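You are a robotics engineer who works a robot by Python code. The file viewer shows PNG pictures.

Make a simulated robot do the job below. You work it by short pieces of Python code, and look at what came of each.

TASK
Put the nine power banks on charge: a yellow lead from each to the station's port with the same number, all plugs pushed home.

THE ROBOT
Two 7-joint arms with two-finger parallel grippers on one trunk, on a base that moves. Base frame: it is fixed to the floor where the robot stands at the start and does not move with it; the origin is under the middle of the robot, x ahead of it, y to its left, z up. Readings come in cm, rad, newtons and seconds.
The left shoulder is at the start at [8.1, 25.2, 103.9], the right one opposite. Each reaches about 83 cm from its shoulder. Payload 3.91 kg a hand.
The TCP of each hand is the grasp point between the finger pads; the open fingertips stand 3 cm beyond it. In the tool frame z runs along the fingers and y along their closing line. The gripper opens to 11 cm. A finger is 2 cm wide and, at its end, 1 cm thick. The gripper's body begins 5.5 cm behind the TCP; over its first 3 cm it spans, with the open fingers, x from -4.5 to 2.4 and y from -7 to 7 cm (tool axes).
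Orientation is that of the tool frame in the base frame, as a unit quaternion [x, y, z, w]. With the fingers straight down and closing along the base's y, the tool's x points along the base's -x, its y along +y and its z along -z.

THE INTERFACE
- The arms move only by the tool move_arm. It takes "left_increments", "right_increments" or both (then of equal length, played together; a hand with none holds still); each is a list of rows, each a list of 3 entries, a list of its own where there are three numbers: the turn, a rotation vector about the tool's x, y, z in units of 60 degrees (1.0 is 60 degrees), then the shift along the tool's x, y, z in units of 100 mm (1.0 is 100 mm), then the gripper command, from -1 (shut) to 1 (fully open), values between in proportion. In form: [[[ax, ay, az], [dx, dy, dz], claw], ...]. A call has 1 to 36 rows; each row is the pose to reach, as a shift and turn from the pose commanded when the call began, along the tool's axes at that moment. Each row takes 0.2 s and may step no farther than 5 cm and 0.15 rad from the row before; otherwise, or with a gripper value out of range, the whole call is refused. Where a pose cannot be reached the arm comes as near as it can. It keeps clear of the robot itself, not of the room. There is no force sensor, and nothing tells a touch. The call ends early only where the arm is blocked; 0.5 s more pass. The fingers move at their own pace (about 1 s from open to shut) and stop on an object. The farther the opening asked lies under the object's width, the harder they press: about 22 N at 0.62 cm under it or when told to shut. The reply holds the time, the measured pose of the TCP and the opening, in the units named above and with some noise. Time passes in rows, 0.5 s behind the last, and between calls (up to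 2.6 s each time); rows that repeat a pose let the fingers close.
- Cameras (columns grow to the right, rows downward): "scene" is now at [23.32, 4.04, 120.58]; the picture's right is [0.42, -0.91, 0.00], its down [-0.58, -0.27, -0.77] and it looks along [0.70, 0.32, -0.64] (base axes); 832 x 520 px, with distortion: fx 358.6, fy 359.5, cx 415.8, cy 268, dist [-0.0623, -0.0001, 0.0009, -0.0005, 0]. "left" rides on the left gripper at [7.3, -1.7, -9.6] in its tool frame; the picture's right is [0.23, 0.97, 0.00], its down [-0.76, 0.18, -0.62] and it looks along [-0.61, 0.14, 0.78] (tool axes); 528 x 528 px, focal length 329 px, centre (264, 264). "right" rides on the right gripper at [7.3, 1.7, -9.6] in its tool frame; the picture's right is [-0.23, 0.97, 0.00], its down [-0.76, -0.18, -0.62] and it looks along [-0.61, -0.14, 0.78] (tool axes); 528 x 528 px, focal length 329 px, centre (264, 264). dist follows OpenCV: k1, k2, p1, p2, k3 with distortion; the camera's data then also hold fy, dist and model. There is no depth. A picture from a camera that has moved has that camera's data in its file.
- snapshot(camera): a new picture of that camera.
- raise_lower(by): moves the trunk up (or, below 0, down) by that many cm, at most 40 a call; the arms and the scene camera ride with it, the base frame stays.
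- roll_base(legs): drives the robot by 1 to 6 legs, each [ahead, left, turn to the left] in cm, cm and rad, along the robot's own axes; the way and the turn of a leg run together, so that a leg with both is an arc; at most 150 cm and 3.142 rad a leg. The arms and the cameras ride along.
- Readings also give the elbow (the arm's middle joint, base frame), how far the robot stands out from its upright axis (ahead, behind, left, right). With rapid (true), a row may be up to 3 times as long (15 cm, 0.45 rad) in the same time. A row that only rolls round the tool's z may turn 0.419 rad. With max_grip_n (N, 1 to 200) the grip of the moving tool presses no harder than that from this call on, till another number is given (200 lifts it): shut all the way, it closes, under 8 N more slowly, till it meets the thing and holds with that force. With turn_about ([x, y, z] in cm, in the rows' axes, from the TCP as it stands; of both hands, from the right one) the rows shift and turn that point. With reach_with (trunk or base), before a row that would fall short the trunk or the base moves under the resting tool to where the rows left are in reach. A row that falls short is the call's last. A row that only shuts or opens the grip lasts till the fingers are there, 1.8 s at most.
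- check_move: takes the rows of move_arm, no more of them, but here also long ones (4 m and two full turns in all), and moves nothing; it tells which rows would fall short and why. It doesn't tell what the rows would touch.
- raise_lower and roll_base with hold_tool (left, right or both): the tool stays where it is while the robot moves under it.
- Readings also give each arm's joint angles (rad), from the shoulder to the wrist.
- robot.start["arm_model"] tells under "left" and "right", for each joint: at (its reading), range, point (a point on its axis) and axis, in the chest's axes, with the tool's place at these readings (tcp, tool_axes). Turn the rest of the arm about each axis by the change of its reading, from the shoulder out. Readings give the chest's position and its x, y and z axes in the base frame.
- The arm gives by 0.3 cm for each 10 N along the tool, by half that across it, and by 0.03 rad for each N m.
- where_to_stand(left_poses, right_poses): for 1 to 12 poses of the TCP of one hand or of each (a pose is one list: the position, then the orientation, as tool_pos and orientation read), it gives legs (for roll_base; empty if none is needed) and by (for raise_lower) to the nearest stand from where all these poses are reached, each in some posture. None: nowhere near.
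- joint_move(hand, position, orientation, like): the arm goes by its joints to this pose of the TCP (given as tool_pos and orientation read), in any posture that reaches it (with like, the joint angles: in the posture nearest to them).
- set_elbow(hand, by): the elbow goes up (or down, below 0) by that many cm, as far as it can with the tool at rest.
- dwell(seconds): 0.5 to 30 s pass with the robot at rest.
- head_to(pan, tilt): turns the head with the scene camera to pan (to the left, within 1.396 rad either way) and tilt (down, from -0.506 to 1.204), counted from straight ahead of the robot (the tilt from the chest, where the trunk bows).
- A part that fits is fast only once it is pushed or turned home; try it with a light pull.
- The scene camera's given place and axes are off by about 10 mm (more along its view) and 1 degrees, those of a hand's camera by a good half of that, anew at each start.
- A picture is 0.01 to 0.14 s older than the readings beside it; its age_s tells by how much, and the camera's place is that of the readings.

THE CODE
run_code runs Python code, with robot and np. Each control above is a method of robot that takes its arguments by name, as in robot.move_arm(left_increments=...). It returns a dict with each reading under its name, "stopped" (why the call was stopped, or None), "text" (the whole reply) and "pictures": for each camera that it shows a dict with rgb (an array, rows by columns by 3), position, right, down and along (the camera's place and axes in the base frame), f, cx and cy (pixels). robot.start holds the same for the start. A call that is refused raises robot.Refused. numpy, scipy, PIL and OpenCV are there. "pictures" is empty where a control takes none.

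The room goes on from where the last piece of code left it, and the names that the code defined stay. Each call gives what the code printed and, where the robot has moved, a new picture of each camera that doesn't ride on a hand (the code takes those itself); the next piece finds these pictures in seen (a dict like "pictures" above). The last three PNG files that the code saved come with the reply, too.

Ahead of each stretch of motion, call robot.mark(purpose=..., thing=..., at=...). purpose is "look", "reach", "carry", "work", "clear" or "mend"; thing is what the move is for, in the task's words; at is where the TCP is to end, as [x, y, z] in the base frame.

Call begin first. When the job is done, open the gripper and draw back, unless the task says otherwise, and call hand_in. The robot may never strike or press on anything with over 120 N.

Request:
begin()

```text
The code runs in /workdir/runs/start0.
time_s: 0.0
left_tool_pos: [54.05, 23.1, 94.51]
left_orientation: [0.001, 1.0, 0.0, 0.0]
left_width: 11.0
left_joint angles: [1.986, 0.681, -1.033, 1.695, 1.482, -2.011, 0.958]
left_elbow: [35.52, 43.99, 100.75]
right_tool_pos: [48.41, -16.99, 91.72]
right_orientation: [0.0, 1.0, -0.001, 0.0]
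right_width: 11.0
right_joint angles: [1.897, 0.613, -1.025, 1.916, -1.649, 2.009, -1.915]
right_elbow: [36.35, -42.35, 97.9]
trunk travel left (down, up): [-30.0, 21.4]
robot x, y, heading: [-0.19, -0.02, -0.001]
stands out: [59.1, 31.6, 52.1, 49.8]
chest position: [6.37, 0.04, 105.03]
chest axes: [[0.8328, 0.0, -0.5536], [0.0, 1.0, 0.0], [0.5536, 0.0, 0.8328]]
head pan, tilt: [0.431, 0.695]
at 0 s; pictures: scene
```

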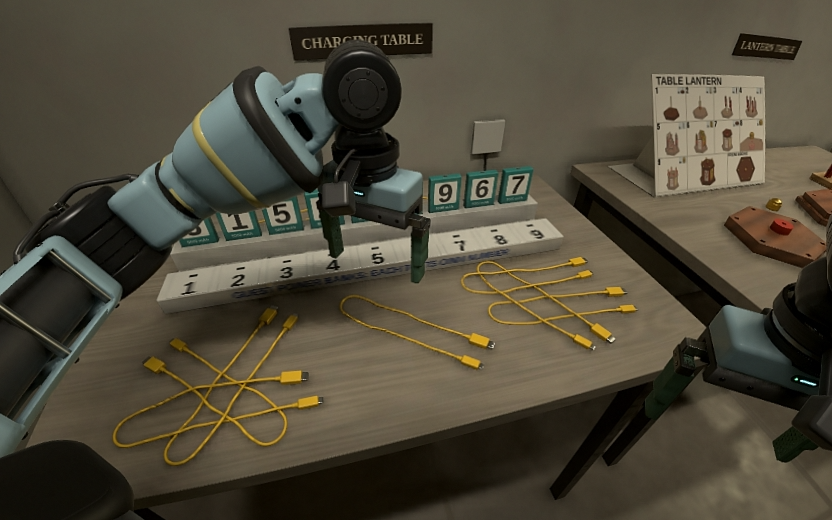

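```python
import numpy as np, cv2, json
from PIL import Image
print(robot.start.keys())
for k,v in robot.start.items():
    if k not in('pictures','text'): print(k, v)
print({k:{kk:vv for kk,vv in v.items() if kk!='rgb'} for k,v in robot.start['pictures'].items()})
def save(p,name,scale=1):
    im=Image.fromarray(p['rgb'] if isinstance(p,dict) else p)
    if scale!=1: im=im.resize((int(im.width*scale),int(im.height*scale)),Image.LANCZOS)
    im.save(name)
r=robot.snapshot(camera='left'); print(r['text']); L0=r['pictures']['left']; save(L0,'l0.png',2)
r=robot.snapshot(camera='right'); print(r['text']); R0=r['pictures']['right']; save(R0,'r0.png',2)
r=robot.snapshot(camera='scene'); S0=r['pictures']['scene']; save(S0,'s0.png',2)
print({kk:vv for kk,vv in L0.items() if kk!='rgb'})
```

```text
dict_keys(['stopped', 'text', 'time_s', 'left_tool_pos', 'left_orientation', 'left_width', 'left_joint angles', 'left_elbow', 'right_tool_pos', 'right_orientation', 'right_width', 'right_joint angles', 'right_elbow', 'trunk travel left (down, up)', 'robot x, y, heading', 'stands out', 'chest position', 'chest axes', 'head pan, tilt', 'pictures', 'arm_model'])
stopped None
time_s 0.0
left_tool_pos [54.05, 23.1, 94.51]
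left_orientation [0.001, 1.0, 0.0, 0.0]
left_width 11.0
left_joint angles [1.986, 0.681, -1.033, 1.695, 1.482, -2.011, 0.958]
left_elbow [35.52, 43.99, 100.75]
right_tool_pos [48.41, -16.99, 91.72]
right_orientation [0.0, 1.0, -0.001, 0.0]
right_width 11.0
right_joint angles [1.897, 0.613, -1.025, 1.916, -1.649, 2.009, -1.915]
right_elbow [36.35, -42.35, 97.9]
trunk travel left (down, up) [-30.0, 21.4]
robot x, y, heading [-0.19, -0.02, -0.001]
stands out [59.1, 31.6, 52.1, 49.8]
chest position [6.37, 0.04, 105.03]
chest axes [[0.8328, 0.0, -0.5536], [0.0, 1.0, 0.0], [0.5536, 0.0, 0.8328]]
head pan, tilt [0.431, 0.695]
arm_model {'left': {'at': [1.98653, 0.67998, -1.03393, 1.69454, 1.48178, -2.0101, 0.95871], 'range': [[-1.15192, 2.96706], [-0.40143, 2.56563], [-2.56563, 2.56563], [0.03491, 2.51327], [-2.86234, 2.86234], [-2.00713, 2.00713], [-3.00197, 3.00197]], 'point': [[2.0, 18.2, 0.0], [2.0, 25.2, 0.0], [9.1, 31.48, 3.14], [26.54, 44.12, 12.51], [30.7, 38.47, 20.01], [34.84, 22.99, 33.42], [37.88, 22.99, 28.84]], 'axis': [[0.0, -1.0, 0.0], [-0.4039, 0.0, 0.9148], [-0.7113, -0.6288, -0.314], [0.6413, -0.3977, -0.6562], [-0.1978, 0.7407, -0.6421], [-0.6815, -0.5747, -0.4531], [-0.5536, 0.0, 0.8328]], 'slides': [False, False, False, False, False, False, False], 'tcp': [45.35, 22.99, 17.6], 'tool_axes': [[-0.8328, -0.0001, -0.5536], [-0.0001, 1.0, 0.0], [0.5536, 0.0, -0.8328]]}, 'right': {'at': [1.89735, 0.61331, -1.02416, 1.91602, -1.64969, 2.0094, -1.91532], 'range': [[-1.15192, 2.96706], [-0.40143, 2.56563], [-2.56563, 2.56563], [0.03491, 2.51327], [-2.86234, 2.86234], [-2.00713, 2.00713], [-3.00197, 3.00197]], 'point': [[2.0, -18.2, 0.0], [2.0, -25.2, 0.0], [9.73, -30.95, 2.62], [28.67, -42.26, 10.68], [31.35, -34.8, 17.22], [31.76, -17.0, 28.14], [34.81, -17.0, 23.57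]], 'axis': [[0.0, -1.0, 0.0], [0.3208, 0.0, -0.9472], [0.7745, -0.5756, 0.2623], [-0.5574, -0.425, 0.7132], [0.0194, 0.8521, 0.523], [-0.7835, 0.3379, -0.5215], [0.5541, -0.0001, -0.8325]], 'slides': [False, False, False, False, False, False, False], 'tcp': [42.29, -17.0, 12.33], 'tool_axes': [[-0.8325, 0.0001, -0.5541], [0.0001, 1.0, 0.0], [0.5541, -0.0001, -0.8325]]}}
{'scene': {'position': array([ 23.32,   4.04, 120.58]), 'right': array([ 0.4171, -0.9089,  0.    ]), 'down': array([-0.5813, -0.2668, -0.7687]), 'along': array([ 0.6986,  0.3206, -0.6396]), 'f': 358.6, 'cx': 415.8, 'cy': 268.0, 'fy': 359.5, 'dist': array([-0.0623, -0.0001,  0.0009, -0.0005,  0.    ]), 'model': 'radial', 'age_s': 0.028}, 'right': {'position': array([ 41.14, -15.3 , 101.41]), 'right': array([ 2.274e-01,  9.738e-01, -3.000e-04]), 'down': array([ 0.7614, -0.1776,  0.6235]), 'along': array([ 0.6072, -0.1421, -0.7818]), 'f': 329.4, 'cx': 264.0, 'cy': 264.0, 'age_s': 0.04}, 'left': {'position': array([ 46.72,  21.22, 104.17]), 'right': array([-2.265e-01,  9.740e-01, -2.000e-04]), 'down': array([0.762 , 0.1773, 0.6228]), 'along': array([ 0.6067,  0.141 , -0.7823]), 'f': 329.4, 'cx': 264.0, 'cy': 264.0, 'age_s': 0.044}}
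taken
taken
{'position': array([ 46.72,  21.22, 104.17]), 'right': array([-2.265e-01,  9.740e-01, -2.000e-04]), 'down': array([0.762 , 0.1773, 0.6228]), 'along': array([ 0.6067,  0.141 , -0.7823]), 'f': 329.4, 'cx': 264.0, 'cy': 264.0, 'age_s': 0.044}
at 0 s; pictures: l0.png, r0.png, s0.png
```

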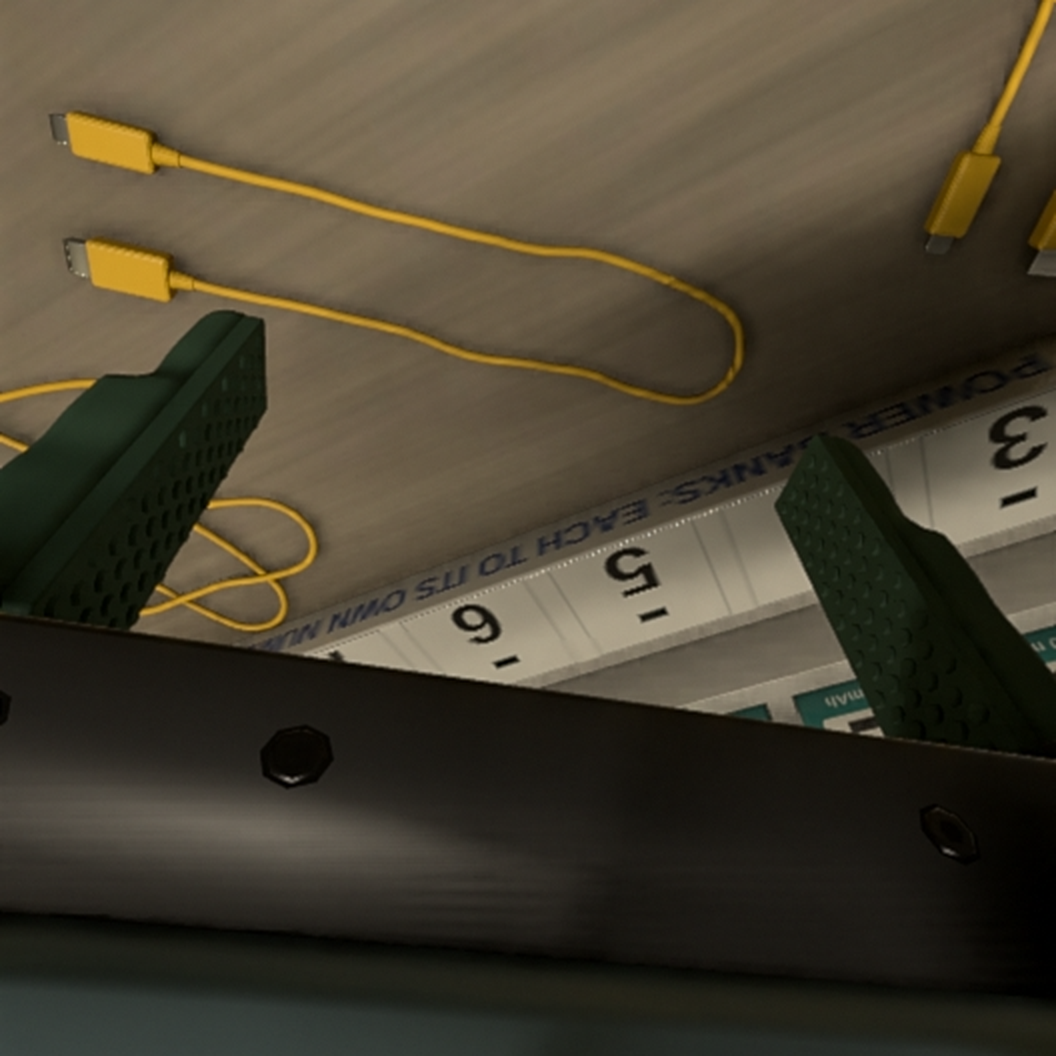

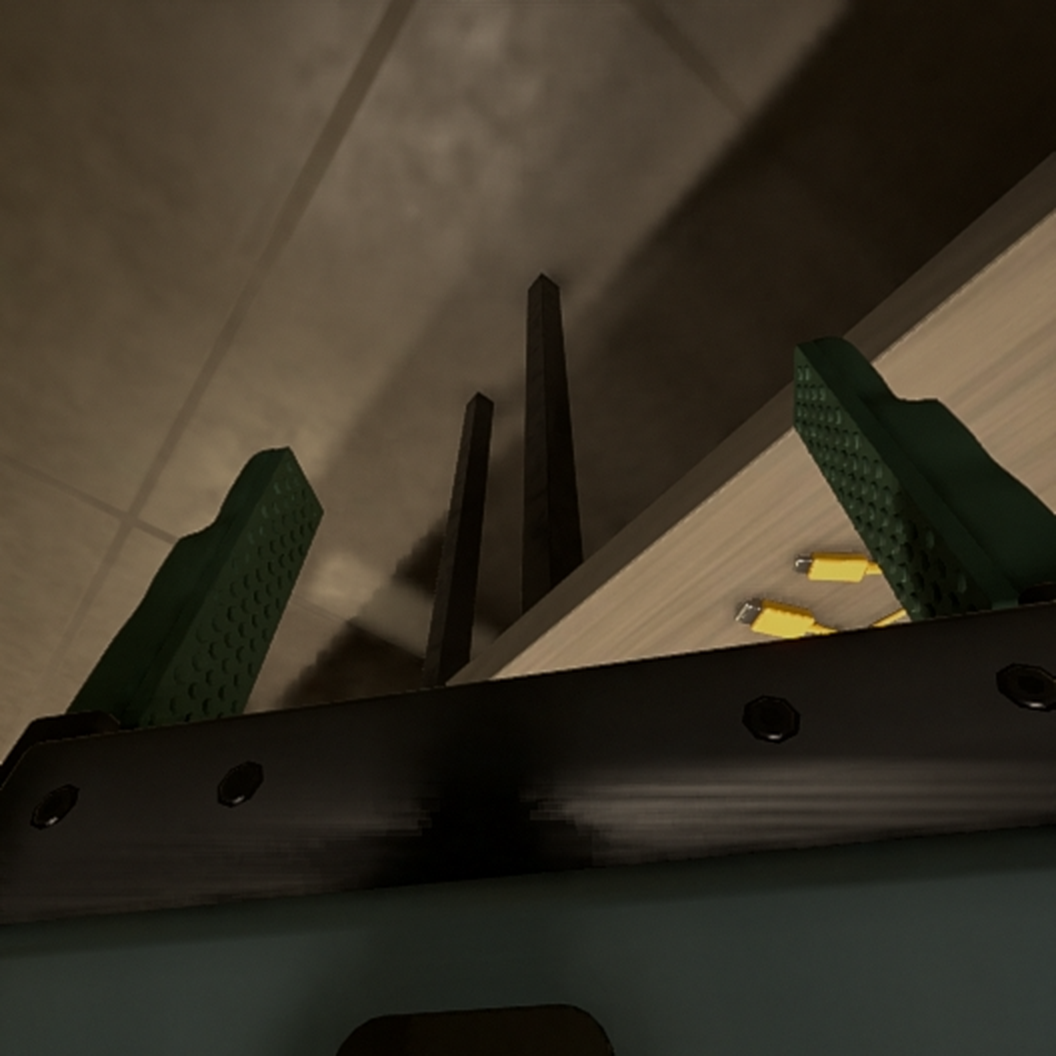

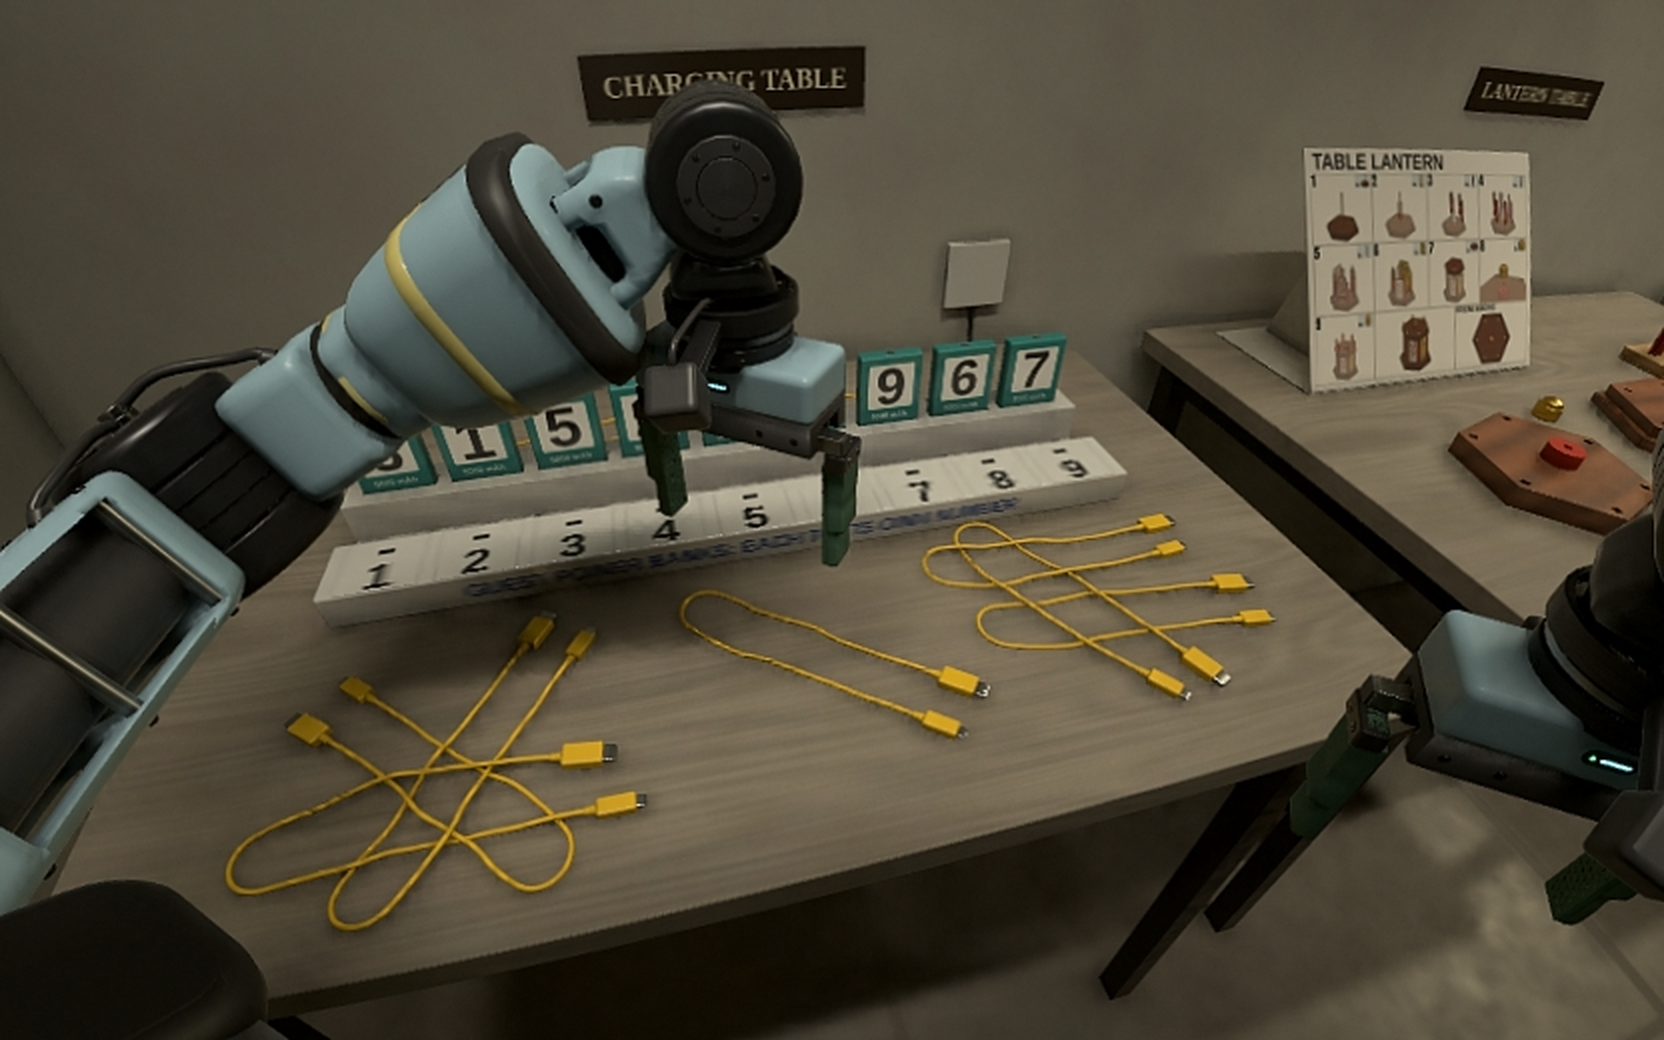

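```python
from scipy.spatial.transform import Rotation as Rot
def camR(p): return np.stack([p['right'],p['down'],p['along']],1)
def ray(p,uv):
    uv=np.asarray(uv,float)
    if 'dist' in p:
        K=np.array([[p['f'],0,p['cx']],[0,p.get('fy',p['f']),p['cy']],[0,0,1]])
        xy=cv2.undistortPoints(uv.reshape(-1,1,2),K,np.asarray(p['dist'])).reshape(2)
    else: xy=(uv-[p['cx'],p['cy']])/p['f']
    d=camR(p)@np.r_[xy,1]
    return np.asarray(p['position'],float),d/np.linalg.norm(d)
def onz(p,uv,z):
    o,d=ray(p,uv); return o+d*(z-o[2])/d[2]
def proj(p,X):
    X=np.atleast_2d(X); c=(X-p['position'])@camR(p)
    x=c[:,:2]/c[:,2:]
    if 'dist' in p:
        k1,k2,p1,p2,k3=p['dist']; r2=(x**2).sum(1,keepdims=True)
        xx,yy=x[:,:1],x[:,1:]
        x=x*(1+k1*r2+k2*r2**2+k3*r2**3)+np.c_[2*p1*xx*yy+p2*(r2+2*xx**2),p1*(r2+2*yy**2)+2*p2*xx*yy]
    return (x*[p['f'],p.get('fy',p['f'])]+[p['cx'],p['cy']]).squeeze()
def tri(obs):
    A=np.zeros((3,3));b=np.zeros(3)
    for p,uv in obs:
        o,d=ray(p,uv);M=np.eye(3)-np.outer(d,d);A+=M;b+=M@o
    X=np.linalg.solve(A,b)
    return X,[np.round(proj(p,X)-uv,1) for p,uv in obs]
def crop(p,box,name,scale=4,gain=1.0):
    a=p['rgb'] if isinstance(p,dict) else p
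    a=np.clip(a.astype(float)*gain,0,255).astype(np.uint8)
    im=Image.fromarray(a).crop(box); im=im.resize((int(im.width*scale),int(im.height*scale)),Image.BICUBIC); im.save(name)
np.set_printoptions(precision=3,suppress=True,linewidth=150)
print('C plug',tri([(S0,(941/2,724/2)),(L0,(110/2,142/2))]))
print('A plug',tri([(S0,(959/2,680/2)),(L0,(128/2,268/2))]))
print('port5',tri([(S0,(750/2,496/2)),(L0,(652/2,614/2))]))
print('port3',tri([(S0,(573/2,522/2)),(L0,(1019/2,497/2))]))
print('Cl',tri([(S0,(580/2,644/2)),(L0,(964/2,195/2))]))
print('A right',tri([(S0,(1203/2,664/2)),(R0,(782/2,619/2))]))
print('C right',tri([(S0,(1166/2,683/2)),(R0,(838/2,567/2))]))
crop(S0,(150,150,400,330),'c1.png',6,1.3)
crop(S0,(390,140,660,360),'c2.png',6,1.3)
crop(L0,(0,30,150,180),'c3.png',7,1.3)
```

```text
C plug (array([52.867,  9.255, 80.168]), [array([ 1.4, -1.2]), array([ 2.7, -3. ])])
A plug (array([56.83 ,  9.279, 80.3  ]), [array([ 1., -1.]), array([ 1.8, -2.2])])
port5 (array([67.108, 32.024, 82.479]), [array([ 0.6, -0.4]), array([ 1.1, -0.9])])
port3 (array([57.493, 44.206, 82.397]), [array([-0.1, -0.1]), array([-0.3, -0.2])])
Cl (array([48.329, 36.622, 79.758]), [array([-0.5, -0.2]), array([-1.2, -0. ])])
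A right (array([69.68 , -7.807, 76.395]), [array([ 0.4, -0.8]), array([-0.2, -1.3])])
C right (array([66.268, -5.135, 76.543]), [array([ 0.3, -0.9]), array([-0.3, -1.4])])
at 0 s; pictures: c1.png, c2.png, c3.png
```

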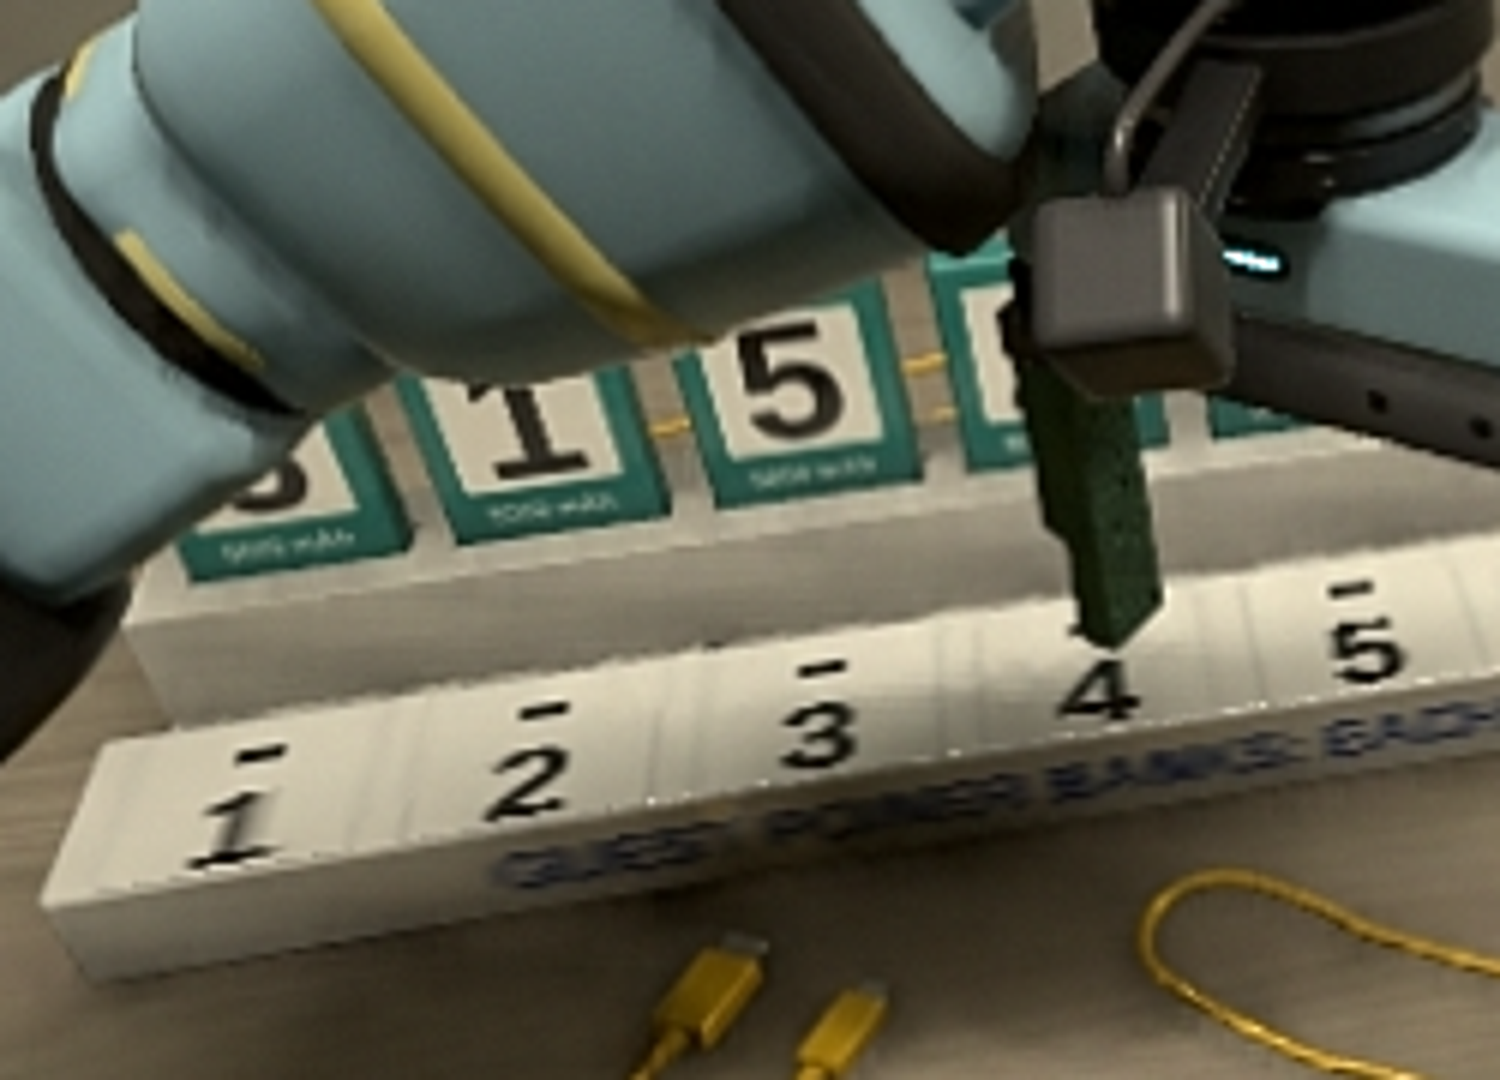

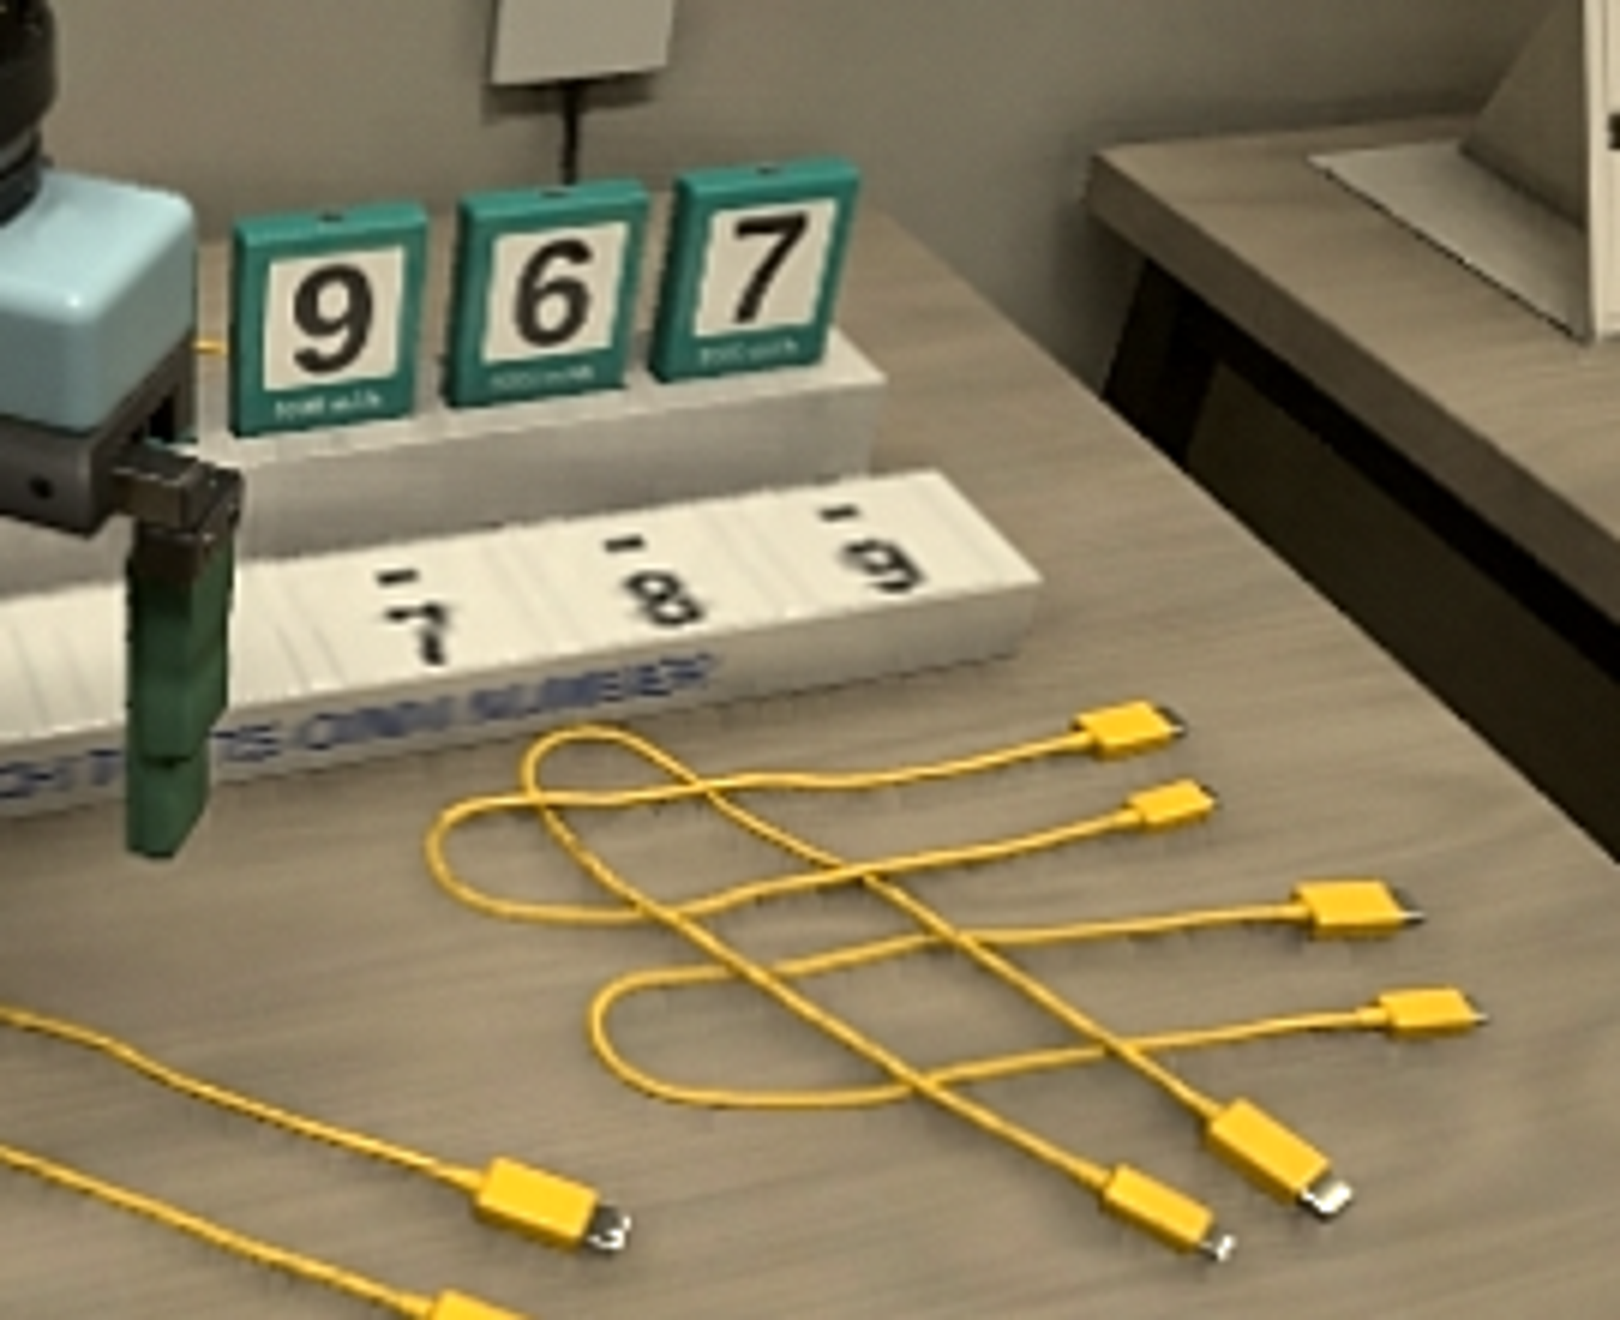

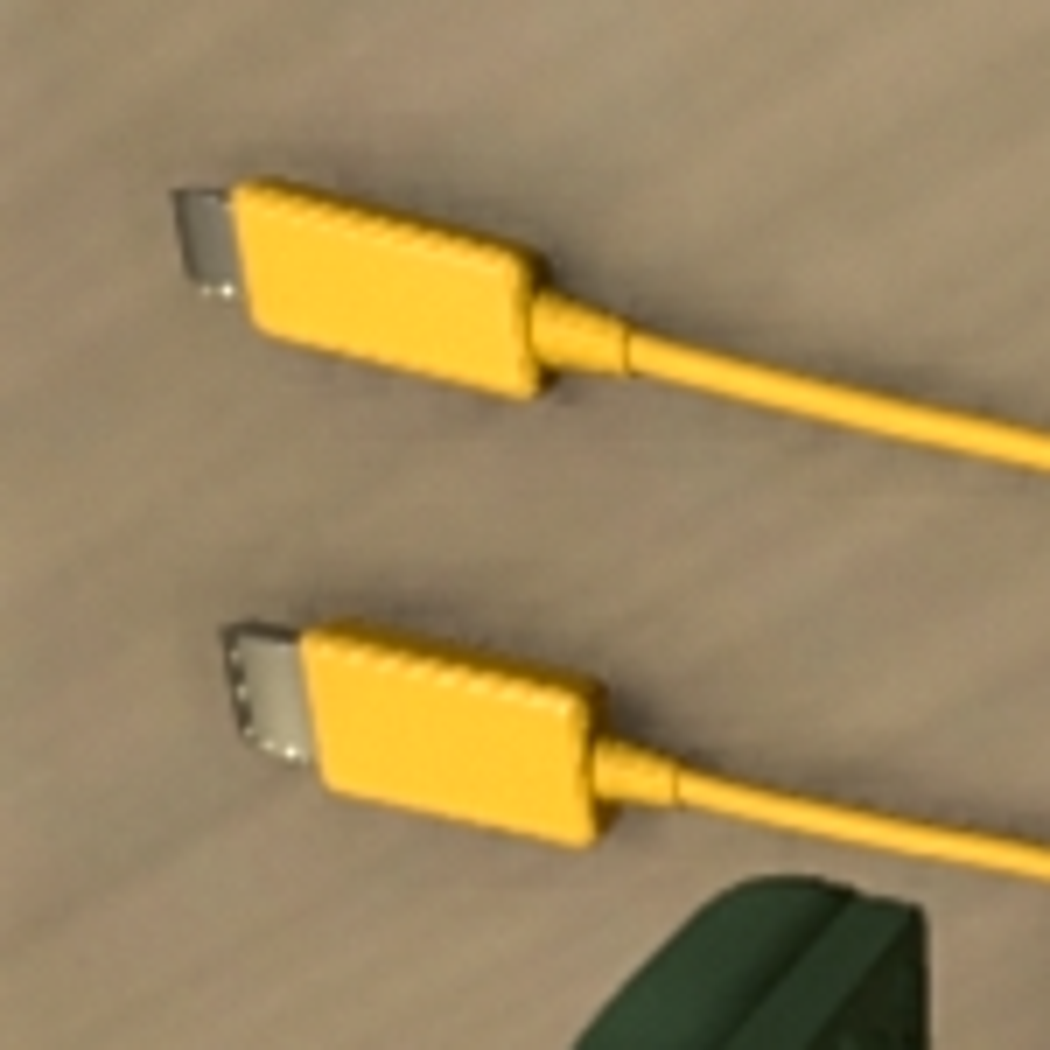

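```python
from scipy.optimize import least_squares
def adj(p,e):
    q=dict(p); R=camR(p)@Rot.from_rotvec(e[3:]).as_matrix()
    q['position']=np.asarray(p['position'])+camR(p)@e[:3]; q['right'],q['down'],q['along']=R.T
    return q
tabpts=[[('S',(941/2,724/2)),('L',(110/2,142/2))],[('S',(959/2,680/2)),('L',(128/2,268/2))],[('S',(580/2,644/2)),('L',(964/2,195/2))],
 [('S',(1203/2,664/2)),('R',(782/2,619/2))],[('S',(1166/2,683/2)),('R',(838/2,567/2))]]
ports={1:[('S',(386/2,552/2))],2:[('S',(481/2,537/2))],3:[('S',(573/2,522/2)),('L',(1019/2,497/2))],5:[('S',(750/2,496/2)),('L',(652/2,614/2))],6:[('L',(506/2,662/2))],7:[('S',(912/2,472/2))],8:[('S',(988/2,461/2))],9:[('S',(1059/2,451/2))]}
def res(x):
    C={'S':adj(S0,x[0:6]),'L':adj(L0,x[6:12]),'R':adj(R0,x[12:18])}
    zt,zs,px,py,th,pitch=x[18:24]; r=[]
    for i,o in enumerate(tabpts):
        X=np.r_[x[24+2*i:26+2*i],zt]
        for c,uv in o: r+=list((proj(C[c],X)-uv)/0.7)
    for k,o in ports.items():
        X=np.array([px+(k-5)*pitch*np.sin(th),py-(k-5)*pitch*np.cos(th),zs])
        for c,uv in o: r+=list((proj(C[c],X)-uv)/0.5)
    r+=list(x[0:6]/[.7,.7,1,.012,.012,.012])+list(x[6:12]/[.35,.35,.5,.007,.007,.007])+list(x[12:18]/[.35,.35,.5,.007,.007,.007])
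    return r
x0=np.r_[np.zeros(18),79,82,67,32,.667,7.8,52.9,9.2,56.8,9.3,48.3,36.6,68,-7,65,-5]
s=least_squares(res,x0);x=s.x;print(s.cost,x)
S0a=adj(S0,x[:6]); zt=x[18]-0.7; th=x[22]; P5=np.r_[x[20:22],0]
Rt=Rot.from_euler('z',th).as_matrix()
def toT(X): return (np.asarray(X)-P5)@Rt
for n,uv,z in [('front corner R',(1430,690),zt),('front edge',(1340,735),zt),('front edge L',(270,1000),zt),('back R',(1080,352),zt),('left edge',(70,870),zt),
  ('st FL bottom',(332,627),zt),('st FL top',(314,601),x[19]),('st BL top',(335,548),x[19]),('st FR top',(1127,474),x[19]),('st BR top',(1092,437),x[19]),('st FR bottom',(1119,497),zt),
  ('leg',(1115,997),0),('leg2',(1222,930),0),('lantern tab',(1145,333),zt),('lt',(1440,610),zt)]:
    X=onz(S0a,np.array(uv)/2,z); print(n,X,toT(X))
print('robot',toT([0,0,0]))
```

```text
4.68949719048948 [ 0.426 -0.343 -1.243 -0.006  0.003 -0.003 -0.038 -0.116  0.438 -0.004 -0.002  0.     0.138 -0.008 -0.214 -0.     0.002 -0.    79.014 81.787 67.922
 32.144  0.682  7.921 53.548  8.655 57.701  8.638 48.657 36.874 67.037 -8.278 64.03  -5.793]
front corner R [ 72.515 -25.727  78.314] [-32.899 -47.832  78.314]
front edge [ 64.909 -18.436  78.314] [-34.211 -37.377  78.314]
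front edge L [20.595 36.223 78.314] [-34.179  32.988  78.314]
back R [119.804   9.949  78.314] [ 26.301 -49.927  78.314]
left edge [18.811 55.258 78.314] [-23.57   48.893  78.314]
st FL bottom [41.42  57.599 78.314] [-4.539 36.464 78.314]
st FL top [41.175 57.165 81.787] [-5.003 36.282 81.787]
st BL top [46.32  61.392 81.787] [ 1.656 36.322 81.787]
st FR top [86.634  0.646 81.787] [ -5.318 -36.249  81.787]
st BR top [92.028  4.874 81.787] [  1.535 -36.366  81.787]
st FR bottom [87.602  0.664 78.314] [ -4.555 -36.846  78.314]
leg [ 73.427 -21.768   0.   ] [-29.696 -45.332   0.   ]
leg2 [ 90.527 -36.618   0.   ] [-25.776 -67.638   0.   ]
lantern tab [130.667   2.275  78.314] [ 29.901 -62.731  78.314]
lt [ 83.16  -28.2    78.314] [-26.192 -56.459  78.314]
robot [-72.996  17.839   0.   ]
at 0 s; pictures: none, as the robot has not moved
```

```python
AM=robot.start['arm_model']
def fk_chest(h,q,full=False):
    m=AM[h]; R=np.eye(3); t=np.zeros(3); pts=[];axs=[]
    for i in range(7):
        a=np.array(m['axis'][i],float); a/=np.linalg.norm(a); p=np.array(m['point'][i],float)
        pts.append(R@p+t); axs.append(R@a)
        Ri=Rot.from_rotvec(a*(q[i]-m['at'][i])).as_matrix()
        t=t+R@(p-Ri@p); R=R@Ri
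    T=R@np.array(m['tcp'])+t; RR=R@np.array(m['tool_axes']).T
    return (T,RR,np.array(pts),np.array(axs)) if full else (T,RR)
def chest_of(r): return np.array(r['chest position']),np.array(r['chest axes']).T
cp,cR=chest_of(robot.start)
for h in('left','right'):
    T,RR,pts,axs=fk_chest(h,robot.start[h+'_joint angles'],True); print(cp+cR@T,'\n',cR@RR,'\n',cp+pts@cR.T)
    print('zero',fk_chest(h,np.zeros(7),True))
import inspect
print([m for m in dir(robot) if not m.startswith('_')])
```

```text
[53.863 23.081 94.587] 
 [[-1.  0. -0.]
 [-0.  1.  0.]
 [ 0.  0. -1.]] 
 [[  8.036  18.24  103.923]
 [  8.036  25.24  103.923]
 [ 15.68   31.528 102.604]
 [ 35.377  44.189 100.747]
 [ 42.996  38.546 104.695]
 [ 53.877  23.078 113.58 ]
 [ 53.871  23.079 108.083]]
zero (array([  1.999,  25.198, -82.993]), array([[-1., -0.,  0.],
       [-0.,  1., -0.],
       [-0., -0., -1.]]), array([[  2.   ,  18.2  ,   0.   ],
       [  2.   ,  25.2  ,   0.   ],
       [  2.005,  25.202,  -9.985],
       [  5.007,  25.195, -33.281],
       [  2.011,  25.203, -43.105],
       [  2.001,  25.203, -64.   ],
       [  1.999,  25.199, -69.497]]), array([[ 0., -1.,  0.],
       [ 1.,  0.,  0.],
       [ 0., -0.,  1.],
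       [ 0., -1., -0.],
       [-0., -0.,  1.],
       [ 0., -1.,  0.],
       [-0.,  0.,  1.]]))
[ 48.393 -16.937  91.848] 
 [[-1.    -0.    -0.001]
 [-0.     1.    -0.   ]
 [ 0.001 -0.    -1.   ]] 
 [[  8.036 -18.16  103.923]
 [  8.036 -25.16  103.923]
 [ 15.925 -30.907 101.822]
 [ 36.162 -42.21   98.039]
 [ 42.014 -34.745 101.993]
 [ 48.4   -16.937 110.844]
 [ 48.403 -16.937 105.35 ]]
zero (array([  2.001, -25.199, -82.989]), array([[-1., -0., -0.],
       [-0.,  1., -0.],
       [ 0., -0., -1.]]), array([[  2.   , -18.2  ,   0.   ],
       [  2.   , -25.2  ,   0.   ],
       [  2.002, -25.204,  -9.984],
       [  5.004, -25.203, -33.278],
       [  2.003, -25.204, -43.106],
       [  2.007, -25.205, -63.993],
       [  2.003, -25.199, -69.487]]), array([[ 0., -1.,  0.],
       [-1.,  0., -0.],
       [-0., -0., -1.],
       [ 0., -1.,  0.],
       [-0., -0., -1.],
       [ 0., -1.,  0.],
       [-0., -0., -1.]]))
['Refused', 'start']
at 0 s; pictures: none, as the robot has not moved
```

```python
def onplaneT(p,uv,ax,val):
    o,d=ray(p,uv); o=toT(o); d=d@Rt; return o+d*(val-o[ax])/d[ax]
for xw in(27,30,34):
  for n,uv in [('corner',(0,352)),('corner',(60,435)),('socket',(975,275)),('sign',(720,85))]:
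    print(xw,n,onplaneT(S0a,np.array(uv)/2,0,xw))
def c2(u,v): return np.array([390+u/6,140+v/6])
for xb in (6,7,8,9):
    print(xb,[onplaneT(S0a,c2(*uv),0,xb) for uv in[(330,215),(555,191),(767,167)]])
    print('   bottom',[onplaneT(S0a,c2(*uv),0,xb-.8) for uv in[(240,436),(412,415),(660,382),(823,363)]])
print('holder', [onplaneT(S0a,c2(*uv),1,-36) for uv in[(886,378),(835,330)]])
r=robot.snapshot(camera='left'); print(r.keys())
def qdown(R): return Rot.from_matrix(R).as_quat()
crop(S0,(0,100,200,520),'c1.png',3,2.0)
```

```text
27 corner [27.    71.861 94.084]
27 corner [27.    71.495 84.047]
27 socket [ 27.    -32.942  90.063]
27 sign [ 27.     -3.431 111.449]
30 corner [30.    74.324 93.053]
30 corner [30.    73.944 82.64 ]
30 socket [ 30.    -34.401  88.882]
30 sign [ 30.     -3.786 111.068]
34 corner [34.    77.608 91.678]
34 corner [34.    77.209 80.764]
34 socket [ 34.    -36.347  87.306]
34 sign [ 34.     -4.259 110.559]
6 [array([  6.   , -14.982,  91.642]), array([  6.   , -22.59 ,  91.636]), array([  6.   , -30.119,  91.706])]
   bottom [array([  5.2  , -12.021,  84.505]), array([  5.2  , -18.019,  84.446]), array([  5.2  , -27.067,  84.487]), array([  5.2  , -33.333,  84.419])]
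7 [array([  7.   , -15.337,  91.135]), array([  7.   , -23.074,  91.129]), array([  7.   , -30.731,  91.2  ])]
   bottom [array([  6.2  , -12.331,  83.869]), array([  6.2  , -18.432,  83.809]), array([  6.2  , -27.635,  83.85 ]), array([  6.2  , -34.008,  83.781])]
8 [array([  8.   , -15.693,  90.628]), array([  8.   , -23.558,  90.621]), array([  8.   , -31.342,  90.694])]
   bottom [array([  7.2  , -12.64 ,  83.233]), array([  7.2  , -18.844,  83.172]), array([  7.2  , -28.202,  83.214]), array([  7.2  , -34.683,  83.143])]
9 [array([  9.   , -16.048,  90.121]), array([  9.   , -24.042,  90.114]), array([  9.   , -31.954,  90.188])]
   bottom [array([  8.2  , -12.95 ,  82.597]), array([  8.2  , -19.257,  82.535]), array([  8.2  , -28.77 ,  82.577]), array([  8.2  , -35.358,  82.505])]
holder [array([  5.127, -36.   ,  83.514]), array([  8.857, -36.   ,  83.441])]
dict_keys(['stopped', 'text', 'taken', 'pictures'])
at 0 s; pictures: c1.png
```

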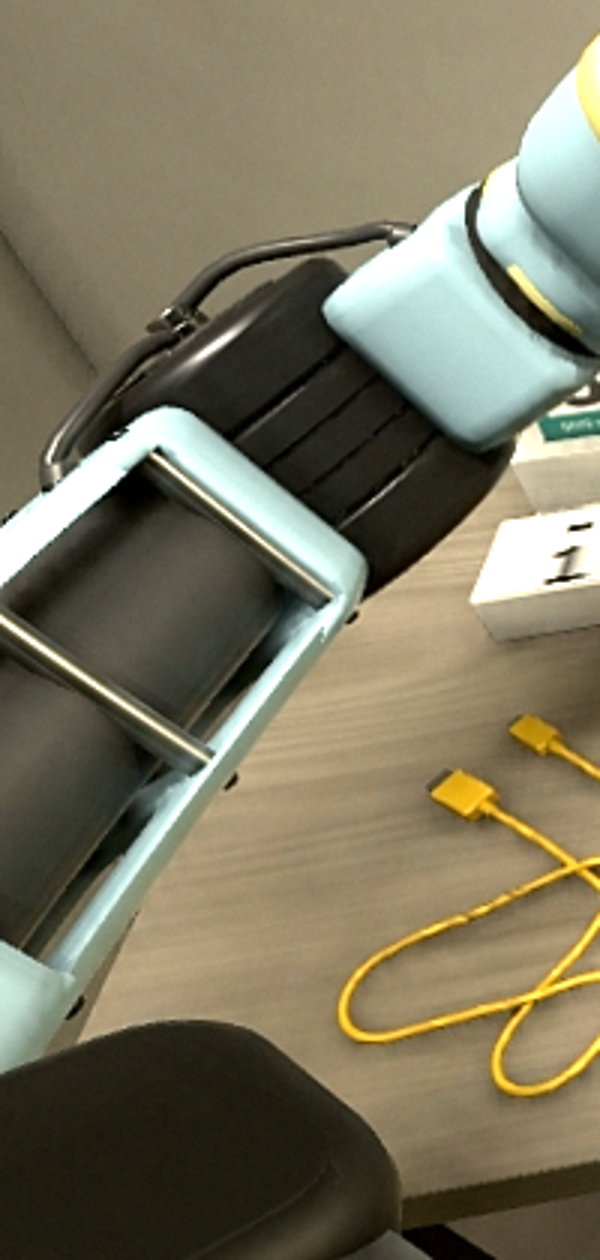

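```python
# (front, rear) px in the 2x picture
pl={'La_A':((298,720),(327,739)),'La_C':((346,681),(368,696)),'Lb_A':((546,619),(526,645)),'Lb_C':((588,632),(573,657)),'Lc_A':((603,752),(562,755)),'Lc_C':((636,801),(597,806)),
'M_A':((978,686),(941,673)),'M_C':((957,731),(924,716)),'Ra_A':((1217,674),(1187,653)),'Ra_C':((1179,692),(1151,674)),'Rb_A':((1167,520),(1141,524)),'Rb_C':((1181,546),(1157,550)),'Rc_A':((1244,582),(1213,582)),'Rc_C':((1268,616),(1240,618))}
PL={}
for k,(a,b) in pl.items():
    A=toT(onz(S0a,np.array(a)/2,79));B=toT(onz(S0a,np.array(b)/2,79)); d=A-B
    PL[k]=((A+B)/2,np.arctan2(d[1],d[0])); print(k,(A+B)/2,round(np.degrees(PL[k][1])),round(np.linalg.norm(d),2))
def toolR(p,n,a,opt='B'):
    a=np.radians(a); z=np.cos(a)*p-np.sin(a)*n; x=-np.sin(a)*p-np.cos(a)*n
    if opt=='A': x=-x
    return np.stack([x,np.cross(z,x),z],1)
def rod(a,t):
    K=np.array([[0,-a[2],a[1]],[a[2],0,-a[0]],[-a[1],a[0],0]]);return np.eye(3)+np.sin(t)*K+(1-np.cos(t))*K@K
MM={h:dict(ax=np.array(AM[h]['axis'])/np.linalg.norm(AM[h]['axis'],axis=1)[:,None],pt=np.array(AM[h]['point']),at=np.array(AM[h]['at']),tcp=np.array(AM[h]['tcp']),R=np.array(AM[h]['tool_axes']).T,lo=np.array(AM[h]['range'])[:,0],hi=np.array(AM[h]['range'])[:,1]) for h in AM}
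def fk(h,q,ch):
    m=MM[h]; R=ch[1].copy(); t=ch[0].copy(); pts=np.zeros((7,3));axs=np.zeros((7,3))
    for i in range(7):
        a=m['ax'][i];p=m['pt'][i]; pts[i]=R@p+t; axs[i]=R@a
        Ri=rod(a,q[i]-m['at'][i]); t=t+R@(p-Ri@p); R=R@Ri
    return R@m['tcp']+t,R@m['R'],pts,axs
def ik(h,X,R,ch,q0,it=60,center=0.0):
    m=MM[h];q=np.array(q0,float)
    for k in range(it):
        T,RR,pts,axs=fk(h,q,ch); e=np.r_[(X-T)/30,Rot.from_matrix(R@RR.T).as_rotvec()]
        if np.linalg.norm(e)<2e-4 and (center==0 or k>25): break
        J=np.r_[np.cross(axs,T-pts).T/30,axs.T]
        w=np.ones(7)
        for _ in range(3):
            Jw=J*w; Jp=Jw.T@np.linalg.inv(Jw@Jw.T+1e-4*np.eye(6)); dq=Jp@e
            if center:
                u=(q-(m['lo']+m['hi'])/2)/((m['hi']-m['lo'])/2); dq+=(np.diag(w)-Jp@Jw)@(-center*u**7)
            bad=((q<=m['lo']+1e-6)&(dq<0))|((q>=m['hi']-1e-6)&(dq>0))
            if not (bad&(w>0)).any(): break
            w[bad]=0
        dq*=min(1,0.4/max(np.abs(dq).max(),1e-9)); q=np.clip(q+dq,m['lo'],m['hi'])
    T,RR,pts,axs=fk(h,q,ch); e=np.r_[(X-T)/30,Rot.from_matrix(R@RR.T).as_rotvec()]
    return q,np.linalg.norm(e),pts
def margin(h,q): return np.minimum(q-MM[h]['lo'],MM[h]['hi']-q).min()
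def sols(h,X,R,ch,zmin=90):
    out=[]
    for j3 in(-1.5,-.7):
      for s in(1,-1):
        for j7 in(-2,0,2):
            q,e,pts=ik(h,X,R,ch,[1.7,.7,j3,1.6,-1.4*s*(1 if h=='right' else 1),1.2*s,j7],center=.5)
            if e<3e-3 and pts[3][2]>zmin: out.append((margin(h,q),q,pts[3]))
    best={}
    for m_,q,el in out:
        k=(np.sign(q[5]),np.sign(q[6]) if abs(q[6])>1.5 else 0)
        if k not in best or best[k][0]<m_: best[k]=(m_,q,el)
    return list(best.values())
UP=np.array([0,0,1.]);EX=np.array([1.,0,0]);EY=np.array([0,1.,0])
ch=(np.array([-60+6.4,0,105.]),cR)
for h in('left','right'):
    print(h)
    for k,(c,az) in PL.items():
        if not k.endswith('A'): continue
        R=toolR(np.array([np.cos(az),np.sin(az),0]),UP,50)
        for m_,q,el in sols(h,c-2.3*R[:,2],R,ch): print('  ',k,round(m_,2),q.round(2),el.round(0))
    R=toolR(-UP,-EX,50)
    for X in([0,32,83.5],[0,0,83.5],[0,-32,83.5],[8,32,92.5],[8,0,92.5],[8,-32,92.5]):
        for m_,q,el in sols(h,np.array(X)-2.3*R[:,2],R,ch): print('  ',X,round(m_,2),q.round(2),el.round(0))
```

```text
La_A [-15.845  34.783  79.   ] 49 3.44
La_C [-12.616  32.37   79.   ] 47 2.79
Lb_A [-9.887 19.225 79.   ] -30 2.91
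Lb_C [-12.111  15.703  79.   ] -25 2.65
Lc_A [-22.312  15.527  79.   ] -99 2.79
Lc_C [-26.656  13.376  79.   ] -95 2.49
M_A [-22.627 -11.882  79.   ] -130 2.9
M_C [-25.954  -9.093  79.   ] -134 2.54
Ra_A [-26.031 -30.85   79.   ] -158 2.65
Ra_C [-26.93  -26.873  79.   ] -152 2.33
Rb_A [ -9.701 -37.335  79.   ] -92 2.87
Rb_C [-13.401 -36.482  79.   ] -92 2.56
Rc_A [-18.712 -38.996  79.   ] -104 2.84
Rc_C [-22.898 -38.355  79.   ] -100 2.56
left
   La_A 0.1 [ 2.22  1.06 -1.98  2.41 -2.36  1.76 -0.88] [-33.  53. 104.]
   La_A 0.1 [ 2.09  1.08 -1.83  2.41  0.75 -1.81  2.21] [-34.  53. 102.]
   Lb_A 0.2 [ 1.93  1.11 -1.62  2.31 -2.36  0.96 -2.23] [-35.  54. 100.]
   Lb_A 0.2 [ 1.8   1.1  -1.48  2.31  0.79 -1.    0.86] [-35.  54.  98.]
   Lc_A 0.26 [ 1.82  1.17 -1.49  2.25 -1.33  0.94  2.32] [-37.  55.  99.]
   Lc_A 0.26 [ 1.72  1.17 -1.37  2.25  1.79 -0.98 -0.8 ] [-37.  55.  98.]
   M_A 0.05 [ 2.71 -0.22 -2.51  1.68 -2.69 -0.65 -2.1 ] [-23.  16. 119.]
   M_A 0.6 [ 1.95  0.2  -1.59  1.68 -1.24  1.06  2.21] [-19.  29.  97.]
   M_A 0.59 [ 1.77  0.19 -1.38  1.68  1.73 -1.25 -0.88] [-21.  29.  92.]
   [0, 32, 83.5] 0.33 [ 1.88  1.18 -1.46  2.11 -2.53  1.04  1.18] [-37.  55. 100.]
   [0, 32, 83.5] 0.4 [ 1.96  1.18 -1.56  2.11  0.61 -1.02 -1.92] [-37.  55. 101.]
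   [0, 0, 83.5] 0.45 [ 2.29  0.2  -1.92  1.82 -2.42  1.37  1.84] [-19.  29. 107.]
   [0, 0, 83.5] 0.53 [ 2.12  0.24 -1.73  1.82  0.61 -1.48 -1.45] [-19.  30. 102.]
   [0, 0, 83.5] 0.47 [ 2.02  0.25 -1.62  1.82  0.55 -1.54 -1.53] [-19.  31.  99.]
   [8, 32, 92.5] 0.62 [ 2.13  1.01 -1.47  1.81 -2.24  1.07  0.95] [-32.  52. 104.]
   [8, 32, 92.5] 0.7 [ 2.17  1.01 -1.51  1.81  0.91 -1.06 -2.18] [-32.  52. 104.]
   [8, 0, 92.5] 0.59 [ 2.33  0.19 -1.73  1.53 -2.27  1.29  1.49] [-19.  29. 109.]
   [8, 0, 92.5] 0.59 [ 2.35  0.19 -1.75  1.53 -2.26  1.28  1.5 ] [-19.  29. 110.]
   [8, 0, 92.5] 0.61 [ 2.2   0.2  -1.56  1.53  0.76 -1.4  -1.75] [-19.  29. 105.]
right
   M_A 0.3 [ 2.34  0.19 -2.04  1.75 -1.07  1.71  0.55] [-19. -29. 109.]
   M_A 0.22 [ 2.26  0.22 -1.95  1.75  2.   -1.79 -2.55] [-19. -30. 106.]
   Ra_A 0.22 [ 2.29  0.91 -2.01  2.01 -1.2   1.78  0.67] [-29. -50. 106.]
   Ra_A 0.19 [ 2.25  0.92 -1.96  2.01  1.92 -1.81 -2.46] [-30. -50. 105.]
   Rb_A 0.22 [ 2.35  0.77 -2.09  1.84 -1.86  1.79 -0.47] [-26. -46. 107.]
   Rb_A 0.17 [ 2.29  0.79 -2.01  1.84  1.24 -1.84  2.65] [-27. -47. 106.]
   Rc_A 0.15 [ 2.39  0.92 -2.14  2.08 -1.75  1.86 -0.17] [-30. -50. 107.]
   Rc_A 0.05 [ 2.33  0.94 -2.06  2.08  1.36 -1.9   2.96] [-30. -50. 106.]
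   [0, 0, 83.5] 0.45 [ 2.29  0.2  -1.92  1.82 -2.42  1.37  1.84] [-19. -29. 107.]
   [0, 0, 83.5] 0.53 [ 2.12  0.24 -1.73  1.82  0.61 -1.48 -1.45] [-19. -30. 102.]
   [0, 0, 83.5] 0.47 [ 2.02  0.25 -1.62  1.82  0.54 -1.54 -1.53] [-19. -31.  99.]
   [0, -32, 83.5] 0.33 [ 1.88  1.18 -1.46  2.11 -2.53  1.04  1.18] [-37. -55. 100.]
   [0, -32, 83.5] 0.4 [ 1.96  1.18 -1.56  2.11  0.61 -1.02 -1.92] [-37. -55. 101.]
   [8, 0, 92.5] 0.59 [ 2.33  0.19 -1.73  1.53 -2.27  1.29  1.49] [-19. -29. 109.]
   [8, 0, 92.5] 0.59 [ 2.35  0.19 -1.75  1.53 -2.26  1.28  1.5 ] [-19. -29. 110.]
   [8, 0, 92.5] 0.61 [ 2.2   0.2  -1.56  1.53  0.76 -1.4  -1.75] [-19. -29. 105.]
   [8, -32, 92.5] 0.62 [ 2.14  1.01 -1.47  1.81 -2.24  1.07  0.95] [-32. -52. 104.]
   [8, -32, 92.5] 0.7 [ 2.17  1.01 -1.51  1.81  0.91 -1.06 -2.18] [-32. -52. 104.]
at 0 s; pictures: none, as the robot has not moved
```

```python
def toB(X): return P5+np.asarray(X)@Rt.T
robot.mark(purpose='reach',thing='yellow leads on the charging table',at=toB([-6,23,94.5]).tolist())
r=robot.roll_base(legs=[[18.7,-12.8,0.682]]); print(r['text'])
r=robot.head_to(pan=0.0,tilt=0.9); print(r['text'])
LAST=r
S1=robot.snapshot(camera='scene')['pictures']['scene'];L1=robot.snapshot(camera='left')['pictures']['left'];R1=robot.snapshot(camera='right')['pictures']['right']
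save(S1,'s.png',2);save(L1,'l.png',2);save(R1,'r.png',2)
print(toT(np.r_[r['robot x, y, heading'][:2],0]))
```

```text
time_s: 2.6
left_tool_pos: [48.85, 46.03, 94.49]
left_orientation: [-0.335, 0.942, 0.0, 0.0]
left_width: 11.0
left_joint angles: [1.986, 0.681, -1.033, 1.695, 1.482, -2.011, 0.958]
left_elbow: [21.43, 50.57, 100.51]
right_tool_pos: [69.81, 11.46, 91.9]
right_orientation: [-0.335, 0.942, 0.0, 0.0]
right_width: 11.0
right_joint angles: [1.897, 0.613, -1.025, 1.916, -1.649, 2.009, -1.915]
right_elbow: [76.16, -15.65, 98.2]
trunk travel left (down, up): [-30.0, 21.4]
robot x, y, heading: [21.3, -6.05, 0.68]
stands out: [59.1, 31.5, 52.1, 49.8]
chest position: [26.49, -1.88, 105.04]
chest axes: [[0.6461, 0.5253, -0.5538], [-0.6308, 0.776, 0.0], [0.4297, 0.3493, 0.8327]]
head pan, tilt: [0.429, 0.695]
time_s: 3.9
left_tool_pos: [48.84, 46.03, 94.51]
left_orientation: [-0.335, 0.942, 0.0, 0.0]
left_width: 11.0
left_joint angles: [1.986, 0.681, -1.033, 1.695, 1.482, -2.011, 0.958]
left_elbow: [21.43, 50.57, 100.51]
right_tool_pos: [69.81, 11.46, 91.91]
right_orientation: [-0.335, 0.942, 0.0, 0.0]
right_width: 11.0
right_joint angles: [1.897, 0.613, -1.025, 1.916, -1.649, 2.009, -1.915]
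right_elbow: [76.16, -15.65, 98.2]
trunk travel left (down, up): [-30.0, 21.4]
robot x, y, heading: [21.32, -6.05, 0.68]
stands out: [59.1, 31.6, 52.1, 49.8]
chest position: [26.49, -1.89, 105.04]
chest axes: [[0.6461, 0.5255, -0.5536], [-0.631, 0.7758, 0.0], [0.4295, 0.3493, 0.8328]]
head pan, tilt: [0.0, 0.901]
[-60.253  -0.293   0.   ]
at 4 s; pictures: scene, s.png, l.png, r.png
```

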